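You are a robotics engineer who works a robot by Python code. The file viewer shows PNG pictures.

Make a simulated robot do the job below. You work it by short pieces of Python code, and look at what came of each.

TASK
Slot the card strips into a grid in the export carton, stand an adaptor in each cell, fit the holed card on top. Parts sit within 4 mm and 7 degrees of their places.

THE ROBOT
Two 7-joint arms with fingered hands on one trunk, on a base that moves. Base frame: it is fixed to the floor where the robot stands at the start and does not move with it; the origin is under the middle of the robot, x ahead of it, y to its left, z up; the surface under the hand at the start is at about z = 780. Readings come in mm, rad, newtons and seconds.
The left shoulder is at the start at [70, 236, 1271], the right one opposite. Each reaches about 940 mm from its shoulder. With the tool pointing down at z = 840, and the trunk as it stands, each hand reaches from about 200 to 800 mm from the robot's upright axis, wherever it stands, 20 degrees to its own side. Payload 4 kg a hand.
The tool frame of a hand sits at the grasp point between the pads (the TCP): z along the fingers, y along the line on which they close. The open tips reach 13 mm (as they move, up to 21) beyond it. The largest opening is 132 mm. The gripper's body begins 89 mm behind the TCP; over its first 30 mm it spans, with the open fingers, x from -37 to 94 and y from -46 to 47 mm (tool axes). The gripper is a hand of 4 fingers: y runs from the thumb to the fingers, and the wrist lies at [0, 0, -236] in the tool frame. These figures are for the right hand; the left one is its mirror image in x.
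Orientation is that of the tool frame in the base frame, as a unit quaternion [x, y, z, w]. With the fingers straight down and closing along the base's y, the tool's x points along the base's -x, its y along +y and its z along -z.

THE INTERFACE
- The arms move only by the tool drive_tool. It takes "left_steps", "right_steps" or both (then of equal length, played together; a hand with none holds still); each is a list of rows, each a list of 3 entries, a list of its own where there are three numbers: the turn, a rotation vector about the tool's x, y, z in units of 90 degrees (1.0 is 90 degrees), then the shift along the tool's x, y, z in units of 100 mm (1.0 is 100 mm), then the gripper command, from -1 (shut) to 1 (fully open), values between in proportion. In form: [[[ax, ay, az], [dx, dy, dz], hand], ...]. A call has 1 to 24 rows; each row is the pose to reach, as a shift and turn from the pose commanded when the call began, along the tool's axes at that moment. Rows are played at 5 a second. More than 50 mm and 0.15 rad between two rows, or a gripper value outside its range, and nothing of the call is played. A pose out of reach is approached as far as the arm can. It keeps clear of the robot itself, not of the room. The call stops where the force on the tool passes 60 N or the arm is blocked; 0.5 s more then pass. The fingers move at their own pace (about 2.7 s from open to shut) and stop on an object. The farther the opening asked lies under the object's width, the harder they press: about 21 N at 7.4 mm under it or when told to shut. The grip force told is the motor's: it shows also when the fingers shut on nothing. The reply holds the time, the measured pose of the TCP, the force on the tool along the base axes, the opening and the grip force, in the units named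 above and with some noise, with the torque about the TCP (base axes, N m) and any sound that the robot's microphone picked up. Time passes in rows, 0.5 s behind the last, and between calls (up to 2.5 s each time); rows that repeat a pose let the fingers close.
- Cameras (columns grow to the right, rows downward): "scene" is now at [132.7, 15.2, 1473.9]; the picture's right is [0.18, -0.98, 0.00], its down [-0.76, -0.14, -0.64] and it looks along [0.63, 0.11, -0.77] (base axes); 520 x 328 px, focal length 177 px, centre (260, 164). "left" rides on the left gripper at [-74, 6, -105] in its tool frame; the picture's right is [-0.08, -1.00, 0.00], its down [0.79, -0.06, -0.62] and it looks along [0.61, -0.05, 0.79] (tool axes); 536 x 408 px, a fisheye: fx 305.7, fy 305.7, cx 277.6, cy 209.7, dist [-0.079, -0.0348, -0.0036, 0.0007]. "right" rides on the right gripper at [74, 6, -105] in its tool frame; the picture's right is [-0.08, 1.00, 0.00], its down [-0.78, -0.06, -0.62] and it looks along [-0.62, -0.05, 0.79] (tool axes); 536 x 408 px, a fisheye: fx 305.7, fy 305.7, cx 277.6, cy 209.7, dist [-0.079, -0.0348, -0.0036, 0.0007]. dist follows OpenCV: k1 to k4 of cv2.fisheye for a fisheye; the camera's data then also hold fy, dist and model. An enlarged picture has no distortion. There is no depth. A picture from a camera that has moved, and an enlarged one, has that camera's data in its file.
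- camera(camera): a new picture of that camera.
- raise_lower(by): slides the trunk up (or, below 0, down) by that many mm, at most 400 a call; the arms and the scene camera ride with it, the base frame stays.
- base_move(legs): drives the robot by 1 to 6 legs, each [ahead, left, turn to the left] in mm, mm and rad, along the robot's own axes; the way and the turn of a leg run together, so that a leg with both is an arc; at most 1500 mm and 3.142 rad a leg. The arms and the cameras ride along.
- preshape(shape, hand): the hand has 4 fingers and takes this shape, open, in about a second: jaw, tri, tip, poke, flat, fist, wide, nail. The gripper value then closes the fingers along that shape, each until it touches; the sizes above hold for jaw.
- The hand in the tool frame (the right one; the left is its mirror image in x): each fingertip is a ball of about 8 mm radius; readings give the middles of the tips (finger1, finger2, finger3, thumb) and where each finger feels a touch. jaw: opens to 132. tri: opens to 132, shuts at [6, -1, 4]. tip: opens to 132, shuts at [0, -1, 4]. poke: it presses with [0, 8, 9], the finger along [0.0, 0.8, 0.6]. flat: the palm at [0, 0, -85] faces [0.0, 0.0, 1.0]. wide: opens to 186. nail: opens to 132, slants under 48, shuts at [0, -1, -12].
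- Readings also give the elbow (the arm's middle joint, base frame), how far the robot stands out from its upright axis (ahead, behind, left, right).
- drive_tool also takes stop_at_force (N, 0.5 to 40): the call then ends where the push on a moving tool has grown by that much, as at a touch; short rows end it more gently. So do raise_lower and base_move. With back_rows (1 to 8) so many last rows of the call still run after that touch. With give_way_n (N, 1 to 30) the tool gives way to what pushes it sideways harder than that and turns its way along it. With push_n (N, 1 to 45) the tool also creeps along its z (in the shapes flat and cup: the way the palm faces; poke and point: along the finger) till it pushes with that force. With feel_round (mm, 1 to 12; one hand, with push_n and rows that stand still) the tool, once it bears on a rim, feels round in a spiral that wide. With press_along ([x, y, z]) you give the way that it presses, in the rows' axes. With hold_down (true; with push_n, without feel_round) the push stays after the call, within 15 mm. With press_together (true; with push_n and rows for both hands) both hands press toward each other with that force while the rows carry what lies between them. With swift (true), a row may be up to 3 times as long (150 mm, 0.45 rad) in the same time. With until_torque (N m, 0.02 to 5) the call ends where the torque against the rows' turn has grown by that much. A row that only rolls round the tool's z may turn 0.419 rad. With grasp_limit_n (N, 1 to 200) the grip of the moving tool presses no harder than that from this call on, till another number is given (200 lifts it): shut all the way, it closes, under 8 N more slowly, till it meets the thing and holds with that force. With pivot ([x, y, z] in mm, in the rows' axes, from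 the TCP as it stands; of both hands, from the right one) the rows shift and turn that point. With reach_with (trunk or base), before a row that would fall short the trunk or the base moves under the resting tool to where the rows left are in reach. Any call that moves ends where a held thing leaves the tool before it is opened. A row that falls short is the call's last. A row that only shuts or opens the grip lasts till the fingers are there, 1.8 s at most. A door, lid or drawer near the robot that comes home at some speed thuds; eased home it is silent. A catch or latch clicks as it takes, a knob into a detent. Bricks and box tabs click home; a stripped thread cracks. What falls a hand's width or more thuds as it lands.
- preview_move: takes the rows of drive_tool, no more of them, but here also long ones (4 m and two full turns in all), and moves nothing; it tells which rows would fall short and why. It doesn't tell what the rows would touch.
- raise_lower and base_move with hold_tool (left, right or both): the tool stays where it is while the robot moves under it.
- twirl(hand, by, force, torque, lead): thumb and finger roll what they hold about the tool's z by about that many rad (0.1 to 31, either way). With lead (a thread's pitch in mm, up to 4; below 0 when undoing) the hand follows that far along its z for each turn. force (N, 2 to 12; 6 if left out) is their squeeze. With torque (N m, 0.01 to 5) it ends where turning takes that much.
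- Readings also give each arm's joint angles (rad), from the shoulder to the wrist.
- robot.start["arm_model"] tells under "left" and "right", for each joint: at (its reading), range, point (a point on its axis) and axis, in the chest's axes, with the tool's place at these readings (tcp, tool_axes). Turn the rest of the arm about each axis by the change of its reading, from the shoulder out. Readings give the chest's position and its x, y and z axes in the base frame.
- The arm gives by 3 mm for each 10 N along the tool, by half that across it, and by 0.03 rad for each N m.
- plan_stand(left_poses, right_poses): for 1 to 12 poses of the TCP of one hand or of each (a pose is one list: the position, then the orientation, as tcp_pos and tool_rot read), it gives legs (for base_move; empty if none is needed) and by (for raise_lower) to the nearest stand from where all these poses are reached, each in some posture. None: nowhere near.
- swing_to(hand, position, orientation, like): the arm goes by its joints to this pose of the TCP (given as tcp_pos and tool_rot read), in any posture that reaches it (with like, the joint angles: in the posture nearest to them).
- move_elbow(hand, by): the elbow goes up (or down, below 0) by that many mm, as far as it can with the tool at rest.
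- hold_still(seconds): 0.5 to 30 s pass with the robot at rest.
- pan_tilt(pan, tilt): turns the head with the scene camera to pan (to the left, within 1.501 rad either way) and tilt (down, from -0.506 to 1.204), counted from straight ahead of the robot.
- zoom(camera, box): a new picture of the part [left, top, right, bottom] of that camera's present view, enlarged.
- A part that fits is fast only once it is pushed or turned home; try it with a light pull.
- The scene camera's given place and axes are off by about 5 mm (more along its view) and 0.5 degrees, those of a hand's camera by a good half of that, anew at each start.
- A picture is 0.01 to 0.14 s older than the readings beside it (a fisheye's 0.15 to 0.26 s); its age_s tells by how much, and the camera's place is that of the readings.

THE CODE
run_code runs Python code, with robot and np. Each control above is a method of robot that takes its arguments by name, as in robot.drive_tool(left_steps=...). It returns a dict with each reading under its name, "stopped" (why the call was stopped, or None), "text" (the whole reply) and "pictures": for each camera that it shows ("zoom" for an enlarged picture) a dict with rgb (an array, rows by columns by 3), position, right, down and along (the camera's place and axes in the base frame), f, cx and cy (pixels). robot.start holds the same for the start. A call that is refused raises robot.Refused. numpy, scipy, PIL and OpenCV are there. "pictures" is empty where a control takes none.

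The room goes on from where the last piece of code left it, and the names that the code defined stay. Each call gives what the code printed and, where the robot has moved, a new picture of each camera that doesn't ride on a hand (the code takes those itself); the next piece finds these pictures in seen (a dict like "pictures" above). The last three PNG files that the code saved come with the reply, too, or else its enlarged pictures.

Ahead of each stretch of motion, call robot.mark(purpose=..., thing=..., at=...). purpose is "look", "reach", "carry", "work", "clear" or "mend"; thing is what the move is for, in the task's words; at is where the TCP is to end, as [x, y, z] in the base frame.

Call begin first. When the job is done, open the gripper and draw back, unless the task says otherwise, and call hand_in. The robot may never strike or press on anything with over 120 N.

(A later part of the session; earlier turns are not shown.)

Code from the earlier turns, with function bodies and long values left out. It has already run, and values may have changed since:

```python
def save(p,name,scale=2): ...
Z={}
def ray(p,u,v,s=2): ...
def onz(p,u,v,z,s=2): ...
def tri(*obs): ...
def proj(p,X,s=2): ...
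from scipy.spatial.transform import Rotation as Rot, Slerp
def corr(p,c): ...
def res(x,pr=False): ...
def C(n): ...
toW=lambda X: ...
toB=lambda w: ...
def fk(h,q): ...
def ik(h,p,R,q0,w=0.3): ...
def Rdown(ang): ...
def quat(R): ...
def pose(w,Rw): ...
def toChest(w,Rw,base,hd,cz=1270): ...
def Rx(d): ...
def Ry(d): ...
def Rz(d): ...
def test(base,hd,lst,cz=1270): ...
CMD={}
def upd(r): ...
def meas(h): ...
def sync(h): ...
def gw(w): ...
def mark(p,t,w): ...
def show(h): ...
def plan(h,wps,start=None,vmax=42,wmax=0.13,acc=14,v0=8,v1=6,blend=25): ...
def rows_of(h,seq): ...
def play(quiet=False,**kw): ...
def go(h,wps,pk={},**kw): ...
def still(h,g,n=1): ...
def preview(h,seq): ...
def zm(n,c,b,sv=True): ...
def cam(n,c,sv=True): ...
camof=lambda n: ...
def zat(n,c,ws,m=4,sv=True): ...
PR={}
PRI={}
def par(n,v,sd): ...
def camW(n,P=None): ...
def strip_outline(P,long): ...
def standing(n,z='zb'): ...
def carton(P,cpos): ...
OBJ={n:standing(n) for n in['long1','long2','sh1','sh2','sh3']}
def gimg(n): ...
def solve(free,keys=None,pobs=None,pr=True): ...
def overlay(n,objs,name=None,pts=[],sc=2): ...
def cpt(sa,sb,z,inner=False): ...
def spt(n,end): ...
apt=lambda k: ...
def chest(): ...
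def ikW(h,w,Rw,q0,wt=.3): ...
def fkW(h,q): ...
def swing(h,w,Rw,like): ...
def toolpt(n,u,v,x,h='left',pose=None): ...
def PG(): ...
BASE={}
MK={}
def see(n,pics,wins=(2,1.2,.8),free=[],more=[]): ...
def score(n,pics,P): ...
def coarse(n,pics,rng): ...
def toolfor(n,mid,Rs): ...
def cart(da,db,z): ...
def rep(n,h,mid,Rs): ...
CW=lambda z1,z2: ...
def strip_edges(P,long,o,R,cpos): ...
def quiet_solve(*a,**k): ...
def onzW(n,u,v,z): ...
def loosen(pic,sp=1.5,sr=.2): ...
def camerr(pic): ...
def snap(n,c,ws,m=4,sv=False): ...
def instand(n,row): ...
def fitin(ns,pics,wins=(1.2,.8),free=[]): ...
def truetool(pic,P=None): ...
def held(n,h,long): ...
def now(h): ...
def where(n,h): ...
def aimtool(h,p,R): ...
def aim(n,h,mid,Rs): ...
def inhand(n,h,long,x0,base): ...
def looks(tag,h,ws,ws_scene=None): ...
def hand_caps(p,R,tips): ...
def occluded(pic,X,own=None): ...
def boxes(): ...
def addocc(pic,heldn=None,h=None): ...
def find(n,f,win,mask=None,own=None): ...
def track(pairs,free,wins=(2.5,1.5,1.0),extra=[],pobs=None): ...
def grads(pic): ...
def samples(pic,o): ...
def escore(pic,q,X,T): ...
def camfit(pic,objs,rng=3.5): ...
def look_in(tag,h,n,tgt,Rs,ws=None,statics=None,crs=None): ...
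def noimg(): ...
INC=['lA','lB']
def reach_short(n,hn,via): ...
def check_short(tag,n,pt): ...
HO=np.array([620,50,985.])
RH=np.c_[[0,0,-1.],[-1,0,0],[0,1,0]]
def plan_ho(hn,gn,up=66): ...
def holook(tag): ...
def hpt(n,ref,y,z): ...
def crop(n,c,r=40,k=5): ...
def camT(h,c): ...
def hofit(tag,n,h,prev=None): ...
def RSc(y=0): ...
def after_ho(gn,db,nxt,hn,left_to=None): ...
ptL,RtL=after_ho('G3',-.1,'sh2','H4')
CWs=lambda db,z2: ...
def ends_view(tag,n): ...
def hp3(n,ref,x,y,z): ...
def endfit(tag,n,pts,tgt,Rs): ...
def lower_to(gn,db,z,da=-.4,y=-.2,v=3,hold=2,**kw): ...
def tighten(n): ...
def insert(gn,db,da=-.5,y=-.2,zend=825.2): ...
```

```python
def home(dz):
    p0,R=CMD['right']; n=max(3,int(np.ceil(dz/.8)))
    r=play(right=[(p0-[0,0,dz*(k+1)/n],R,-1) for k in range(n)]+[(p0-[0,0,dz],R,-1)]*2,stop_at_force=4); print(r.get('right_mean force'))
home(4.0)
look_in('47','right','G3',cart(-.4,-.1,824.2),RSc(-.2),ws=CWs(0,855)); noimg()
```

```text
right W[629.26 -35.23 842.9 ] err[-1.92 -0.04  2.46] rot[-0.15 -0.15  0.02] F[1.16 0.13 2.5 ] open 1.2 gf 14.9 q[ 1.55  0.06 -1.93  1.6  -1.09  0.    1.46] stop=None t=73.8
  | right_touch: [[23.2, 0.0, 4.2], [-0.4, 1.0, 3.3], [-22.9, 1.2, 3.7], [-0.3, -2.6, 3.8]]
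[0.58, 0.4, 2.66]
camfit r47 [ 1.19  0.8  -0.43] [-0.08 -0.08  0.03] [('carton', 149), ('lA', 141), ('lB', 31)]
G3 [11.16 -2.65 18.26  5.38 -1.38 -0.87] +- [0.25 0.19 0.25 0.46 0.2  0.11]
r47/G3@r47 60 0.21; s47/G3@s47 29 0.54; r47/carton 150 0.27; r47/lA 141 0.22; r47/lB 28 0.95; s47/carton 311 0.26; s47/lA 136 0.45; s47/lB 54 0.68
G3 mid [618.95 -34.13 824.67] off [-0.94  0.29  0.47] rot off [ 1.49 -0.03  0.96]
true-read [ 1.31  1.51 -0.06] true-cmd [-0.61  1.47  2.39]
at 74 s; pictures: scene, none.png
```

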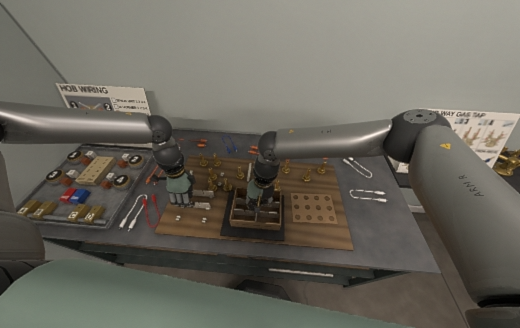

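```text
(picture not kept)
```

```python
def release_and_next(pt=None,Rt=None,up=42):
    p,R=CMD['right']; mark('clear','short card strip',p+[0,0,up])
    sr=[(p,R,gw(w)) for w in(5,11.5,11.5)]+plan('right',[(p+[0,0,16],None,gw(11.5),6),(p+[0,0,up],None,gw(16),12)],v0=3,v1=6,blend=2)
    kw={}
    if pt is not None:
        sl=plan('left',[(pt+[0,0,12],Rt,gw(16),8),(pt,Rt,gw(16),4)],v0=5,v1=2,blend=3); kw['left']=sl
    play(right=sr,**kw)
release_and_next(ptL+[0,-.5,1],RtL)
RACK=['sh2','sh3']
d=check_short('48','sh2',ptL)
def shortin(n,db):
    par(n,[*cart(-.4,db,0)[:2],PR['carton'][2]-90,0],[2,2,2,3])
    def f(P,cpos):
        a,b,y,tl=P[n]; R=Rz(y)@Ry(tl)@np.diag([1,-1,-1.]); return strip_edges(P,False,np.array([a,b,P['cd'][4]])-R[:,2]*P['sd'][0],R,cpos)
    OBJ[n]=f
shortin('sM',0)
snap('r48','right',CW(845,855)[:4]);snap('s49','scene',CW(845,855));addocc('r48');addocc('s49');camfit('r48',['carton'])
fitin(['lA','lB','sM'],['r48','s49'],wins=(1.5,1,.7)); INC=['lA','lB','sM']
overlay('r48',INC+['carton'])
```

```text
left W[617.13 229.57 829.9 ] err[-0.4   0.22 -1.03] rot[-0.32 -0.06 -0.17] F[ 0.29 -0.48 -0.1 ] open 15.0 gf 0.0 q[ 1.68  1.02 -2.15  1.94 -1.15 -0.02 -0.61] stop=None t=76.0
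right W[628.63 -35.29 881.2 ] err[-2.55 -0.09 -1.24] rot[-0.12  0.07  0.04] F[-0.17  0.14  0.  ] open 15.6 gf 0.1 q[ 1.61  0.09 -1.87  1.67 -1.15  0.05  1.5 ] stop=None t=76.0
camfit l48 [-1.87 -0.23  0.15] [ 0.   -0.04 -0.03] [('sh2', 82), ('sh3', 64), ('carton', 0)]
true-target [-0.32 -0.86  0.82] [[-21.9, 16.9, 5.1], [0.7, 15.5, 6.4], [23.9, 15.8, 4.2], [0.0, -16.9, 3.7]]
camfit r48 [-0.07  1.59 -0.57] [ 0.03 -0.05  0.05] [('carton', 228)]
lA [597.38 -35.02  -0.33   0.31] +- [0.1  0.12 0.06 0.14]
lB [642.4  -34.35  -0.85   0.44] +- [0.16 0.14 0.09 0.24]
sM [619.64 -34.06 -89.51   0.48] +- [1.94 0.16 0.12 0.22]
r48/lA 145 0.18; r48/lB 66 0.34; r48/sM 81 0.25; r48/carton 228 0.18; s49/lA 157 0.22; s49/lB 94 0.38; s49/sM 48 0.26; s49/carton 320 0.19
lA in carton [-22.91  -0.79] yaw -0.13 tilt 0.31
lB in carton [22.11  0.04] yaw -0.65 tilt 0.44
sM in carton [-0.66  0.25] yaw -89.31 tilt 0.48
at 76 s; pictures: scene, l48_o.png, r48_o.png
```

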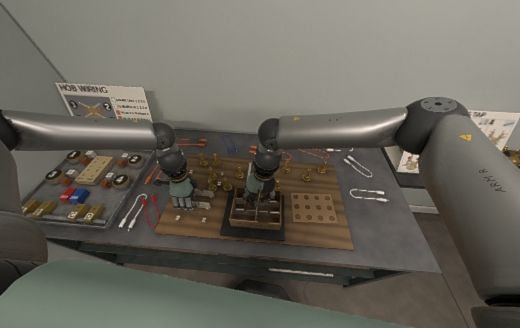

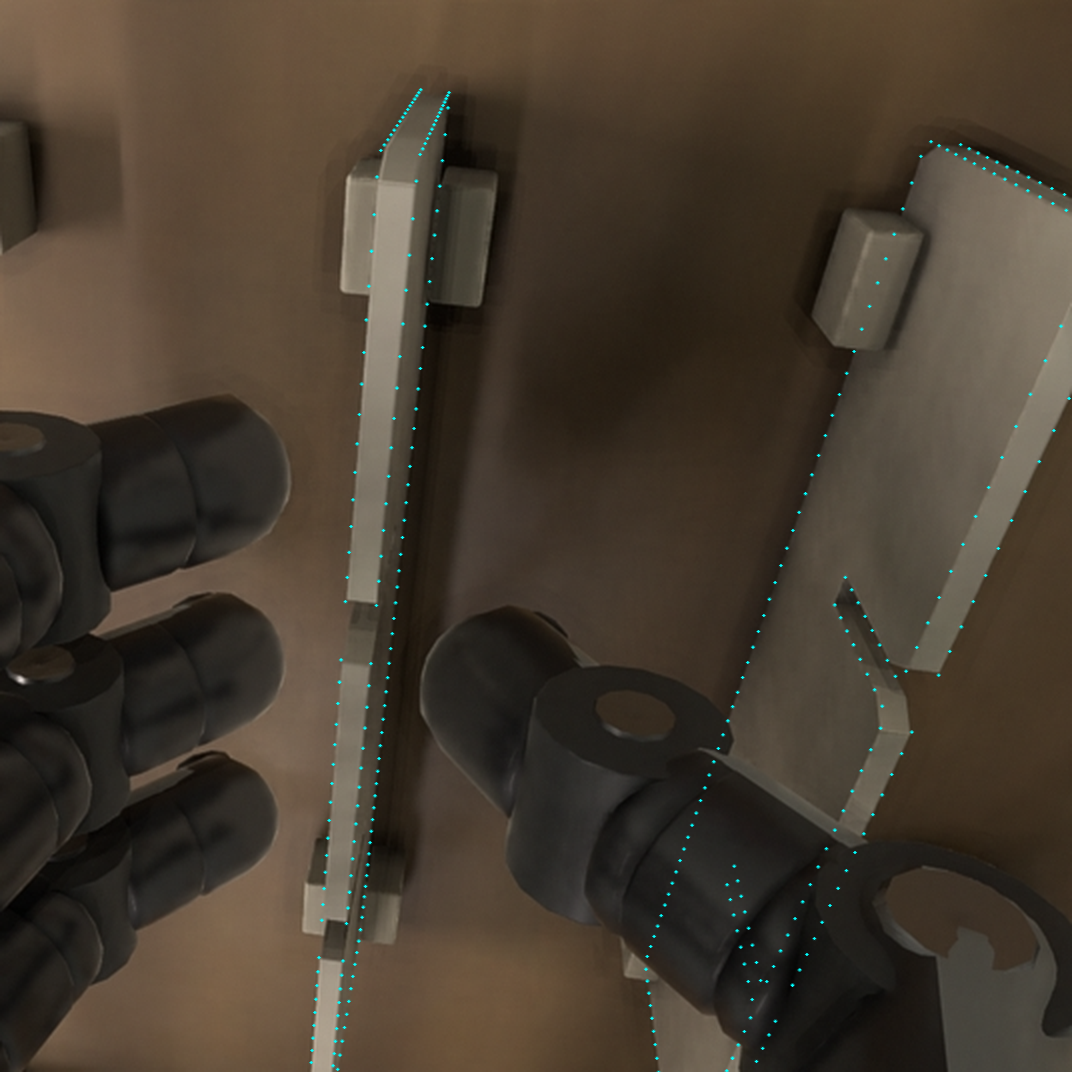

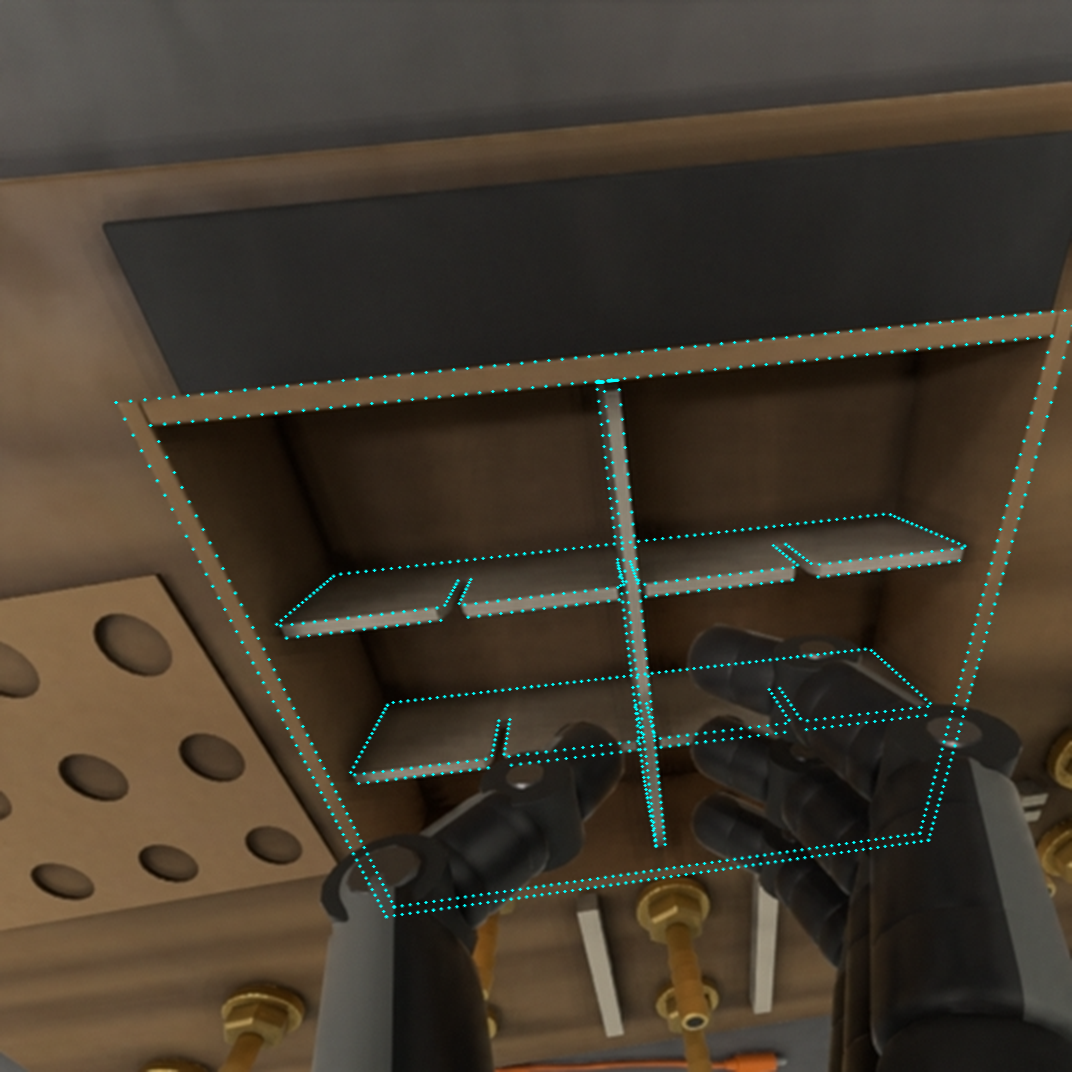

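```python
def to_ho(hn,gn,shift,up=66):
    p,R=CMD['left']; play(quiet=True,left=[(p+shift,R,-1)]*2,grasp_limit_n=15); show('left')
    sl,pl,Rl,pr_,Rr_=plan_ho(hn,gn,up); PR[gn][:3]=[11.3,-3.0,19.8]
    pr_,Rr_=toolfor(gn,HO,RH); p0=CMD['right'][0]
    sr=plan('right',[(p0+[0,-4,22],None,gw(16),14),(pr_+[0,-62,0],Rr_,gw(16),36),(pr_+[0,-24,0],None,gw(16),12)],blend=20,v0=6,v1=4,wmax=.135)
    print(len(sl),len(sr)); mark('carry','short card strip',pl)
    n=min(24,max(len(sl),len(sr))+3)
    play(left=sl+[sl[-1]]*(n-len(sl)),right=sr)
to_ho('H4','G4',[.6,0,-.5])
PR['H4']=np.array([10,-2.9,18.5,7.3,.3,.7]);PRI['H4']=(PR['H4'].copy(),PRI['H4'][1])
m,Rs_=hofit('50','H4','left')
overlay('r50',['H4@r50']);overlay('s50',['H4@s50'])
```

```text
| left_touch: [[-22.6, 0.9, 3.4], [-1.0, 1.5, 4.2], [23.4, 2.1, 4.2], [0.0, -1.3, 4.2]]
left W[618.37 228.34 828.8 ] err[ 0.24 -1.01 -1.63] rot[-0.34 -0.23 -0.26] F[ 0.82  0.   -0.1 ] open 0.0 gf 15.3 q[ 1.68  1.02 -2.15  1.93 -1.15 -0.02 -0.61] stop=None t=77.6
20 20
left W[607.91  68.06 984.4 ] err[-1.59 -0.13 -1.15] rot[-0.22  0.01 -0.36] F[-0.07  0.12 -0.7 ] open 0.0 gf 15.2 q[ 0.54  1.27 -1.29  1.81  0.13  1.07  0.92] stop=None t=82.3
right W[630.74   6.3  987.7 ] err[-0.56  0.31  1.96] rot[ 0.04  0.03 -0.03] F[ 0.68 -0.17 -0.1 ] open 15.6 gf 0.0 q[ 0.9   0.64 -1.58  1.7   0.05  0.66  0.92] stop=None t=82.3
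  | left_touch: [[-23.6, 1.0, 3.5], [-0.3, 0.9, 4.1], [22.6, 0.4, 4.2], [-0.3, -2.2, 3.9]]
camfit r50 [ 0.31 -1.44  1.64] [-0.01  0.27 -0.02] [('H4@r50', 92)]
H4 [ 9.45 -2.06 19.25  6.12  0.37 -0.99] +- [1.22 0.07 1.03 0.11 0.2  0.05]
l50/H4@l50 88 0.33; r50/H4@r50 92 0.26; s50/H4@s50 105 0.31
strip [619.4   52.54 984.3 ] in right tool [12.53 -6.34 48.17] [ 7.37 -0.03  0.73]
true-cmd [ 0.57  3.75 -1.55] [ 0.59 -2.05 -0.65] true-read [ 2.16  3.89 -0.4 ] [ 1.16 -2.35 -2.61]
at 82 s; pictures: scene, r50_o.png, s50_o.png
```

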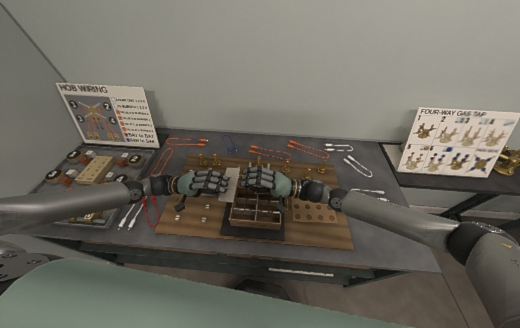

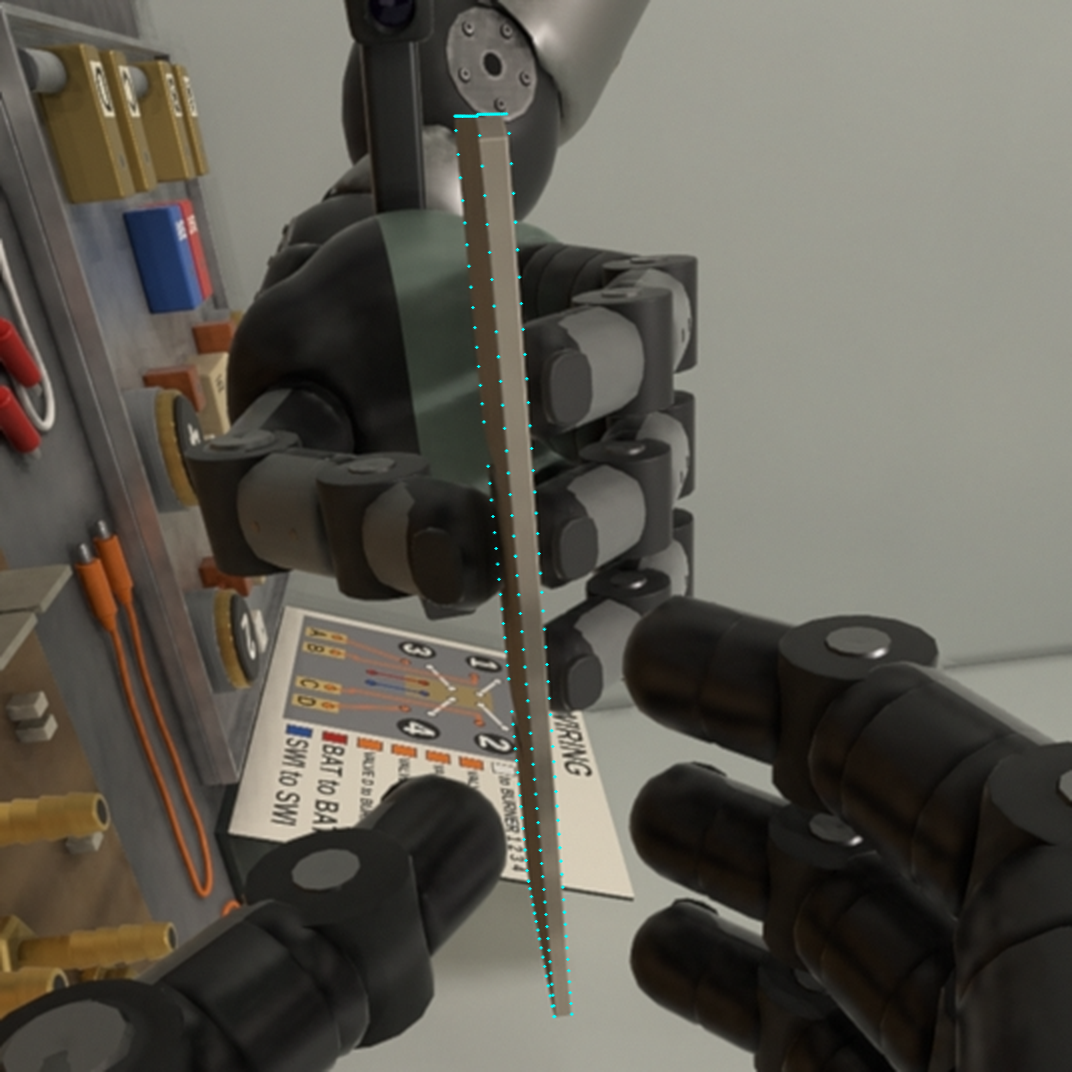

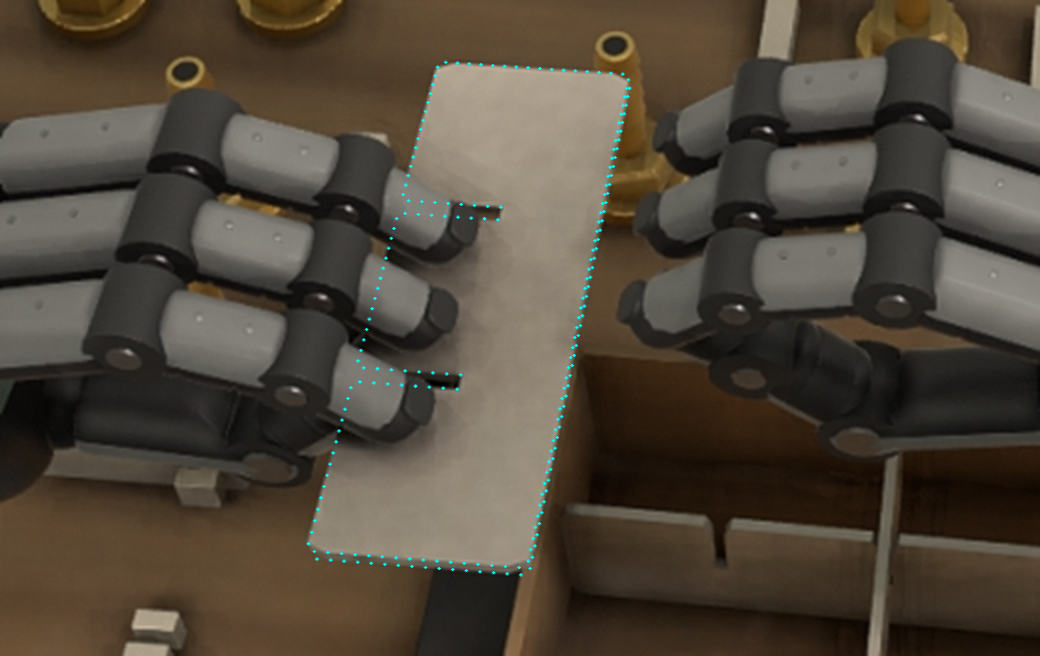

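```python
def take_over(tag,hn,gn,m,Rs_):
    PR[gn]=np.array([11.3,-3.1,20.4,6.8,0,0])
    p2,R2=aimtool('right',*toolfor(gn,m,Rs_)); mark('reach','short card strip',p2)
    seq=plan('right',[(p2,R2,gw(16))],vmax=8,v0=6,v1=2); play(right=seq+[seq[-1]]*2)
    m,Rs_=hofit(tag,hn,'left')
    p3,R3=aimtool('right',*toolfor(gn,m,Rs_)); d=p3-CMD['right'][0]; print('last correction',d)
    if np.abs(d).max()<2.5:
        play(right=[(p3,R3,gw(16)),(p3,R3,-1),(p3,R3,-1)],grasp_limit_n=15); show('left')
    PR[gn]=np.array([11.3,-2.8,19.2,7,-.5,0]);PRI[gn]=(PR[gn].copy(),np.array([1,1.5,1.5,3,1.5,1.5]))
    noimg()
take_over('51','H4','G4',m,Rs_)
```

```text
right W[629.92  33.36 985.8 ] err[-0.19 -0.6   0.06] rot[ 0.24 -0.31 -0.35] F[ 0.37 -0.6   0.2 ] open 15.6 gf 0.0 q[ 0.89  0.59 -1.57  1.69  0.04  0.59  0.92] stop=None t=83.8
  | left_touch: [[-23.2, 0.7, 4.3], [-0.5, 1.0, 4.3], [22.4, 0.8, 3.3], [-0.2, -2.0, 3.8]]
camfit r51 [ 0.47 -2.33  2.3 ] [-0.08  0.29 -0.03] [('H4@r51', 93)]
H4 [ 9.82 -2.   19.28  6.09  0.46 -0.91] +- [1.22 0.07 1.03 0.11 0.22 0.05]
l51/H4@l51 88 0.27; r51/H4@r51 91 0.26; s51/H4@s51 72 0.21
strip [619.55  52.78 983.68] in right tool [10.88 -4.47 21.19] [6.98 0.42 0.26]
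true-cmd [ 0.35  4.02 -2.24] [ 0.21 -2.8   0.  ] true-read [ 2.03  4.13 -0.89] [ 0.39 -2.19 -0.05]
last correction [ 0.57  1.01 -1.26]
right W[628.72  35.2  984.5 ] err[-1.95  0.22  0.02] rot[ 0.21 -0.31 -0.2 ] F[-1.15  1.21  0.8 ] open 1.4 gf 14.7 q[ 0.89  0.58 -1.57  1.68  0.04  0.6   0.92] stop=None t=85.3
  | left_touch: [[-23.6, 1.2, 4.2], [-0.1, 1.2, 3.7], [22.8, 1.3, 4.5], [-0.4, -1.8, 4.6]]
  | right_touch: [[23.0, 0.5, 4.1], [-0.4, 1.1, 4.1], [-23.8, 0.5, 3.3], [-0.6, -1.3, 2.0]]
left W[607.84  67.77 984.1 ] err[-1.66 -0.43 -1.45] rot[-0.22  0.01 -0.36] F[ 0.05 -1.04 -2.3 ] open 0.0 gf 14.9 q[ 0.54  1.27 -1.29  1.81  0.13  1.07  0.92] stop=None t=85.3
at 85 s; pictures: scene, none.png
```

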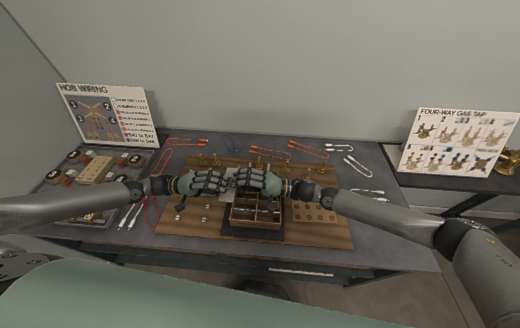

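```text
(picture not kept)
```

```python
ptL,RtL=after_ho('G4',44.65,'sh3','H5')
look_in('52','right','G4',cart(-.4,44.65,885),RSc(.8),ws=CWs(40,908),crs=[1.5,2,1.5,3,1.5,1.5])
def ends_view(tag,n):
    m,R=where(n,'right'); near=[m+R@[0,65,s*23] for s in(-1,1)]; far=[m+R@[0,-65,-23]]
    snap('re'+tag,'right',near+[near[0]+[10,0,0]],m=10);snap('rf'+tag,'right',far,m=22);snap('se'+tag,'scene',near+[near[0]+[25,0,0],near[1]+[-6,0,-8]],m=4)
    for p in['re','rf','se']:
        pic=p+tag;OBJ[n+'@'+pic]=MK[n](pic)
        overlay(pic,[],pts=[m+R@[0,y,z] for y,z in[(63.4,-22.85),(65.25,-21),(65.25,21),(-63.4,-22.85)]])
ends_view('52','G4')
```

```text
| right_touch: [[23.1, 0.2, 4.1], [0.1, 0.6, 4.3], [-22.9, 0.9, 4.1], [0.1, -2.8, 3.9]]
20 21
left W[672.94 228.42 858.3 ] err[ 0.49 -1.75 -1.63] rot[-0.37 -0.38 -0.33] F[-0.7   0.07 -0.2 ] open 15.0 gf 0.0 q[ 1.79  0.91 -2.24  1.79 -1.13  0.12 -0.65] stop=None t=91.7
right W[630.06   9.45 906.  ] err[-1.46 -1.29  1.7 ] rot[-0.02 -0.05 -0.15] F[-0.63 -0.05  0.1 ] open 1.0 gf 15.5 q[ 1.66 -0.04 -1.85  1.59 -1.16  0.08  1.56] stop=None t=91.7
  | right_touch: [[22.5, 0.2, 4.3], [0.1, 1.2, 4.1], [-23.0, 1.4, 3.8], [0.0, -2.1, 4.1]]
camfit r52 [-0.77  1.5  -0.69] [-0.13 -0.13 -0.01] [('carton', 148), ('lA', 129), ('lB', 98), ('sM', 76)]
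coarse [10.74 -3.49 20.39  7.11 -1.02 -0.69] 1737
G4 [10.47 -3.32 20.07  7.4  -0.83 -0.69] +- [0.58 0.08 1.08 0.13 0.94 0.07]
r52/G4@r52 83 0.12; s52/G4@s52 83 0.20; r52/carton 149 0.37; r52/lA 129 0.24; r52/lB 100 0.29; r52/sM 76 0.39; s52/carton 294 0.19; s52/lA 135 0.18; s52/lB 122 0.29; s52/sM 63 0.29
G4 mid [620.86  10.46 884.95] off [ 0.81  0.12 -0.05] rot off [-0.51 -0.55 -0.28]
true-read [ 1.38  1.84 -0.78] true-cmd [-0.08  0.54  0.92]
at 92 s; pictures: scene, re52_o.png, rf52_o.png, se52_o.png
```

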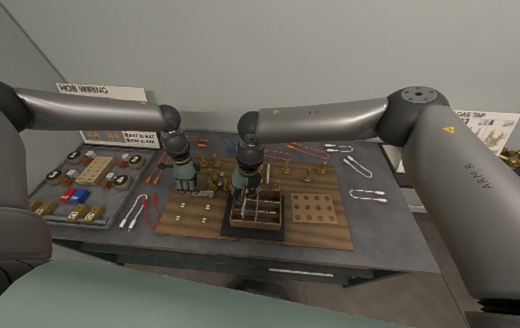

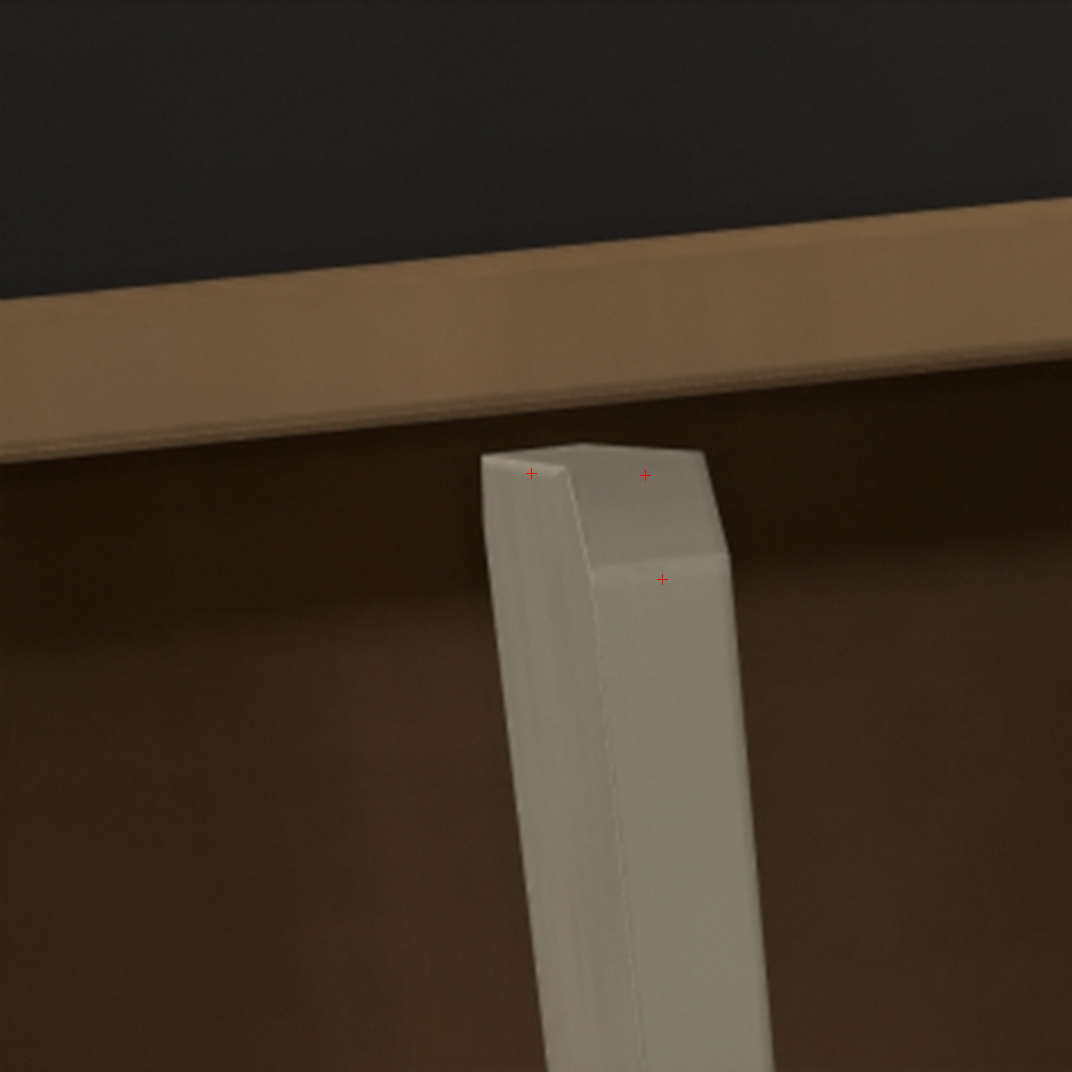

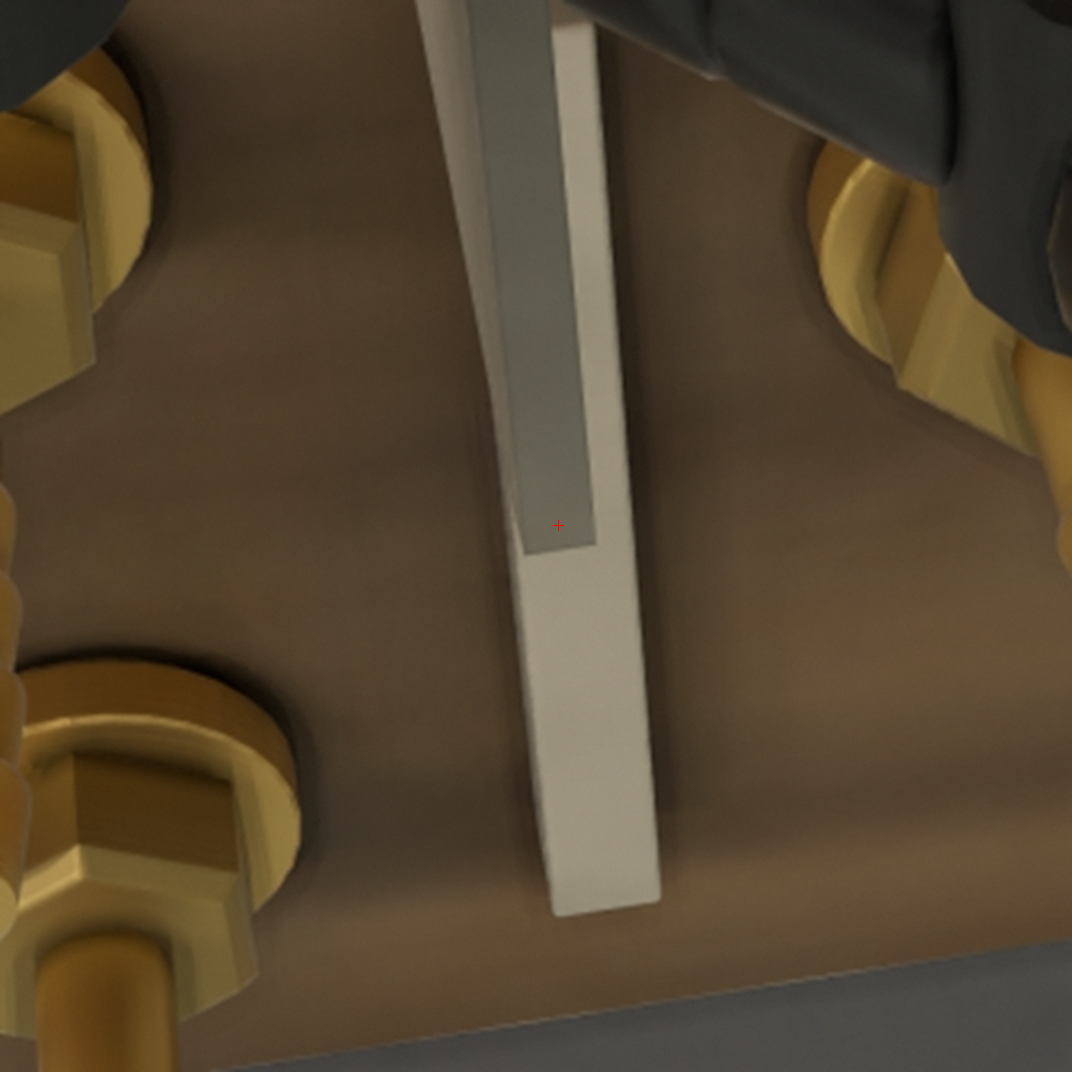

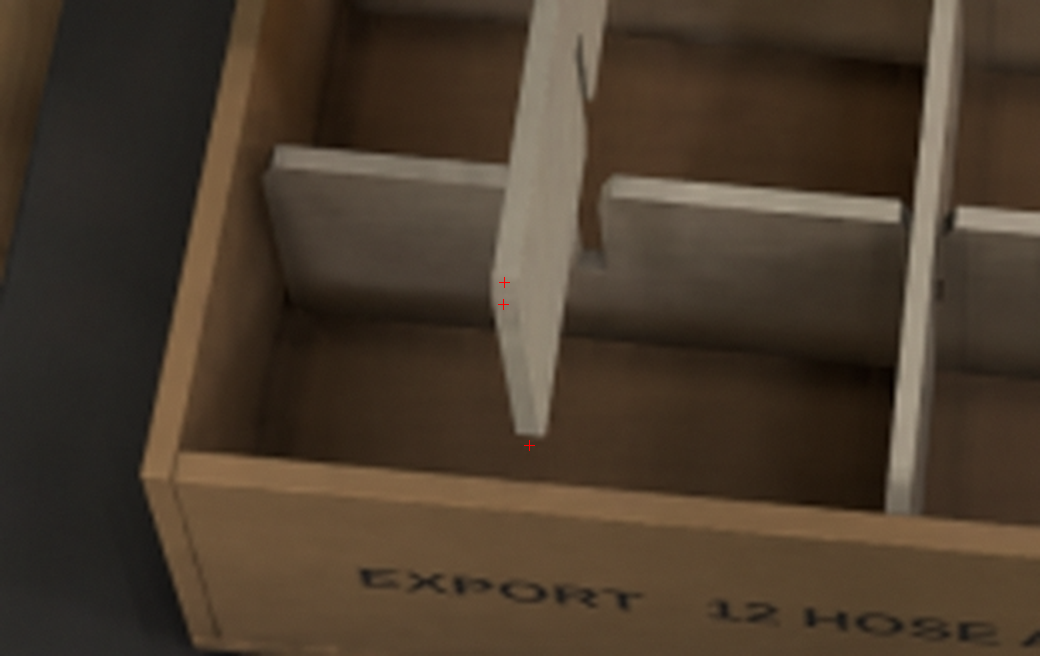

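```python
endfit('52','G4',[('re','ch',662,561),('re','top',635,459),('re','bot',533,450),('rf','far',560,549),('se','ch',506,274),('se','bot',530,435)],cart(0,44.6,885),RSc(.8))
tighten('G4')
lower_to('G4',44.4,873.5,da=-.1,y=.8,stop_at_force=3)
look_in('53','right','G4',cart(0,44.6,872),RSc(.8),ws=CWs(40,895))
overlay('r53',['G4@r53','carton']+INC)
```

```text
G4 [10.96 -3.18 18.25  7.16 -0.54 -0.72] +- [0.03 0.04 0.12 0.07 0.07 0.03]
r52/G4@r52 83 0.21; r52/carton 149 0.47; r52/lA 129 0.16; r52/lB 100 0.26; r52/sM 76 0.52; s52/G4@s52 83 0.29; s52/carton 294 0.20; s52/lA 135 0.19; s52/lB 122 0.31; s52/sM 63 0.29; re52/(662, 561) 2 3.63; re52/(635, 459) 2 3.98; se52/(530, 435) 2 3.91
G4 mid [620.46  10.32 886.91] off [0.01 0.04 1.91] rot off [-0.22 -0.17 -0.24]
true-cmd [0.04 0.47 1.03]
right W[631.4    9.02 892.3 ] err[-0.06 -1.46  1.44] rot[-0.   -0.14 -0.16] F[ 0.44 -0.73  1.1 ] open 1.0 gf 15.0 q[ 1.63 -0.04 -1.87  1.58 -1.14  0.07  1.54] stop=None t=93.3
  | right_touch: [[22.4, -0.4, 3.0], [-0.3, 0.9, 3.8], [-23.1, 1.1, 4.4], [0.7, -2.3, 4.6]]
camfit r53 [ 0.45  2.14 -1.8 ] [-0.19 -0.14  0.  ] [('carton', 141), ('lA', 123), ('lB', 96), ('sM', 71)]
G4 [11.02 -2.86 18.29  7.19 -0.55 -0.74] +- [0.23 0.05 0.24 0.12 0.2  0.06]
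r53/G4@r53 86 0.13; s53/G4@s53 80 0.22; r53/carton 142 0.46; r53/lA 124 0.30; r53/lB 96 0.30; r53/sM 71 0.35; s53/carton 292 0.19; s53/lA 135 0.21; s53/lB 106 0.36; s53/sM 59 0.26
G4 mid [621.25   9.81 873.8 ] off [ 0.8  -0.47  1.8 ] rot off [-0.15 -0.22  0.02]
true-read [ 0.99  1.38 -0.08] true-cmd [ 0.94 -0.08  1.36]
at 93 s; pictures: scene, r53_o.png
```

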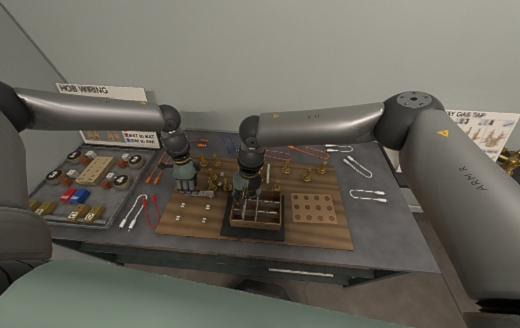

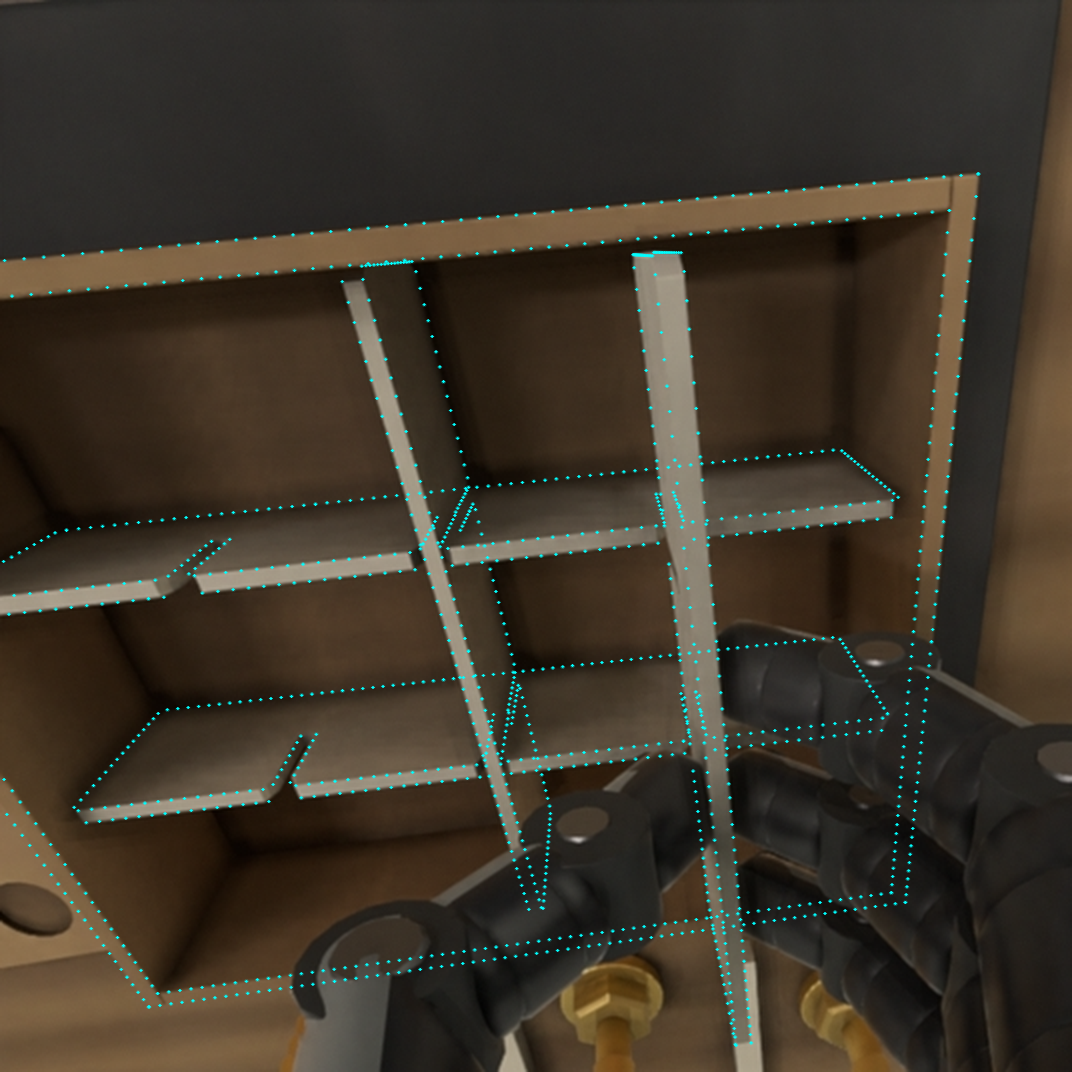

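```python
insert('G4',44.4,da=-.1,y=.8,zend=824.2)
look_in('54','right','G4',cart(0,44.6,824.2),RSc(.8),ws=CWs(40,855))
overlay('r54',['G4@r54','carton']+INC)
```

```text
20
right W[629.88  11.65 842.4 ] err[-0.74  0.96  1.18] rot[-0.15 -0.36 -0.13] F[-0.51  0.02  3.2 ] open 0.9 gf 14.8 q[ 1.54 -0.06 -1.93  1.51 -1.09  0.01  1.49] stop=None t=97.9
  | right_touch: [[22.9, 0.2, 4.4], [-0.3, 0.0, 3.3], [-23.0, 1.0, 3.1], [-0.4, -2.6, 4.6]]
[0.11, -0.7, 2.56]
camfit r54 [0.4  1.06 0.61] [0.15 0.19 0.1 ] [('carton', 185), ('lA', 123), ('lB', 65), ('sM', 59)]
G4 [10.96 -3.3  18.22  7.81 -0.53 -0.17] +- [0.24 0.07 0.25 0.17 0.2  0.09]
r54/G4@r54 85 0.15; s54/G4@s54 46 0.29; r54/carton 185 0.31; r54/lA 129 0.28; r54/lB 67 0.29; r54/sM 60 0.59; s54/carton 248 0.26; s54/lA 106 0.16; s54/lB 69 0.64; s54/sM 15 0.59
G4 mid [619.83  11.28 825.  ] off [-0.62  1.    0.8 ] rot off [-0.46  0.18 -0.46]
true-read [1.14 0.57 0.95] true-cmd [0.4  1.53 2.13]
at 98 s; pictures: scene, r54_o.png
```

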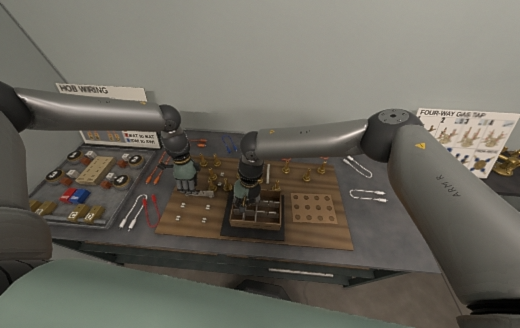

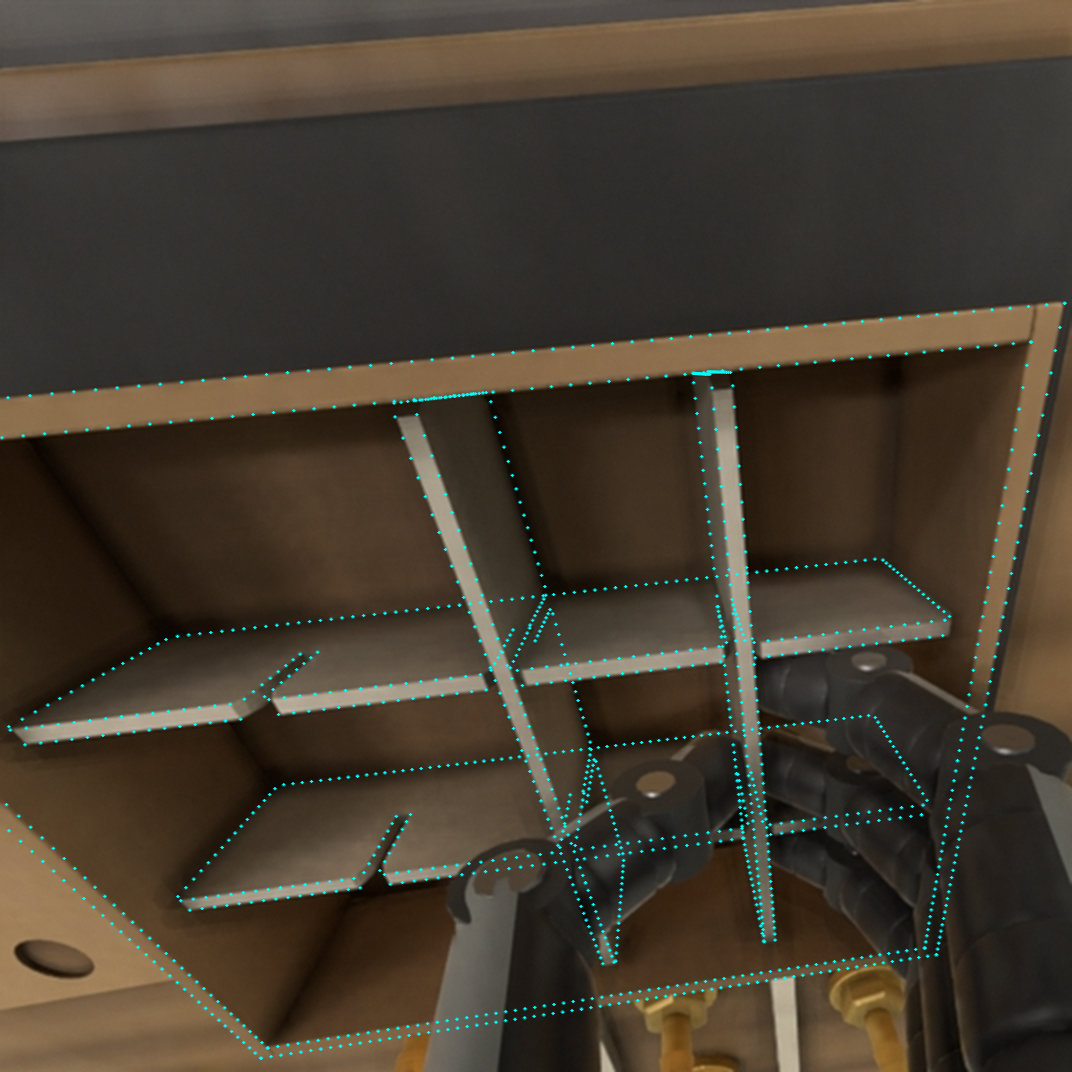

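```python
release_and_next(ptL+[0,0,1],RtL)
RACK=['sh3']
d=check_short('55','sh3',ptL)
shortin('sL',45)
snap('r55','right',CW(845,855)[:4]);snap('s56','scene',CW(845,855));addocc('r55');addocc('s56');camfit('r55',['carton'])
fitin(['lA','lB','sM','sL'],['r55','s56'],wins=(1.5,1,.7)); INC=['lA','lB','sM','sL']
```

```text
left W[673.1  230.75 829.5 ] err[ 0.64  0.58 -1.43] rot[-0.37 -0.38 -0.33] F[ 0.1  -0.02 -0.3 ] open 15.0 gf 0.1 q[ 1.72  0.9  -2.21  1.75 -1.1   0.09 -0.67] stop=None t=100.1
right W[628.36  10.07 882.3 ] err[-2.26 -0.63 -0.92] rot[-0.15 -0.36 -0.13] F[-0.27  0.17  0.1 ] open 15.7 gf 0.0 q[ 1.63 -0.04 -1.88  1.58 -1.13  0.06  1.54] stop=None t=100.1
camfit l55 [0.39 0.24 0.4 ] [ 0.    0.08 -0.01] [('sh3', 84), ('carton', 0)]
true-target [ 0.19 -0.42  1.4 ] [[-22.7, 15.9, 5.3], [-1.1, 15.7, 4.8], [22.9, 16.4, 4.8], [0.6, -17.6, 4.2]]
camfit r55 [ 0.08  1.79 -2.59] [ 0.04  0.04 -0.1 ] [('carton', 214)]
lA [597.42 -33.55  -0.39   0.26] +- [0.12 0.13 0.07 0.17]
lB [642.49 -33.48  -0.72   1.07] +- [0.16 0.14 0.14 0.25]
sM [620.08 -34.25 -89.42  -1.16] +- [0.9  0.17 0.17 0.22]
sL [620.35  11.97 -89.82   0.21] +- [0.99 0.17 0.13 0.23]
r55/lA 130 0.26; r55/lB 90 0.32; r55/sM 61 0.20; r55/sL 83 0.23; r55/carton 213 0.22; s56/lA 148 0.22; s56/lB 98 0.21; s56/sM 62 0.16; s56/sL 66 0.19; s56/carton 314 0.21
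lA in carton [-22.88   0.68] yaw -0.19 tilt 0.26
lB in carton [22.19  0.91] yaw -0.52 tilt 1.07
sM in carton [-0.21  0.06] yaw -89.22 tilt -1.16
sL in carton [-0.1  46.29] yaw -89.62 tilt 0.21
at 100 s; pictures: scene, l55_o.png
```

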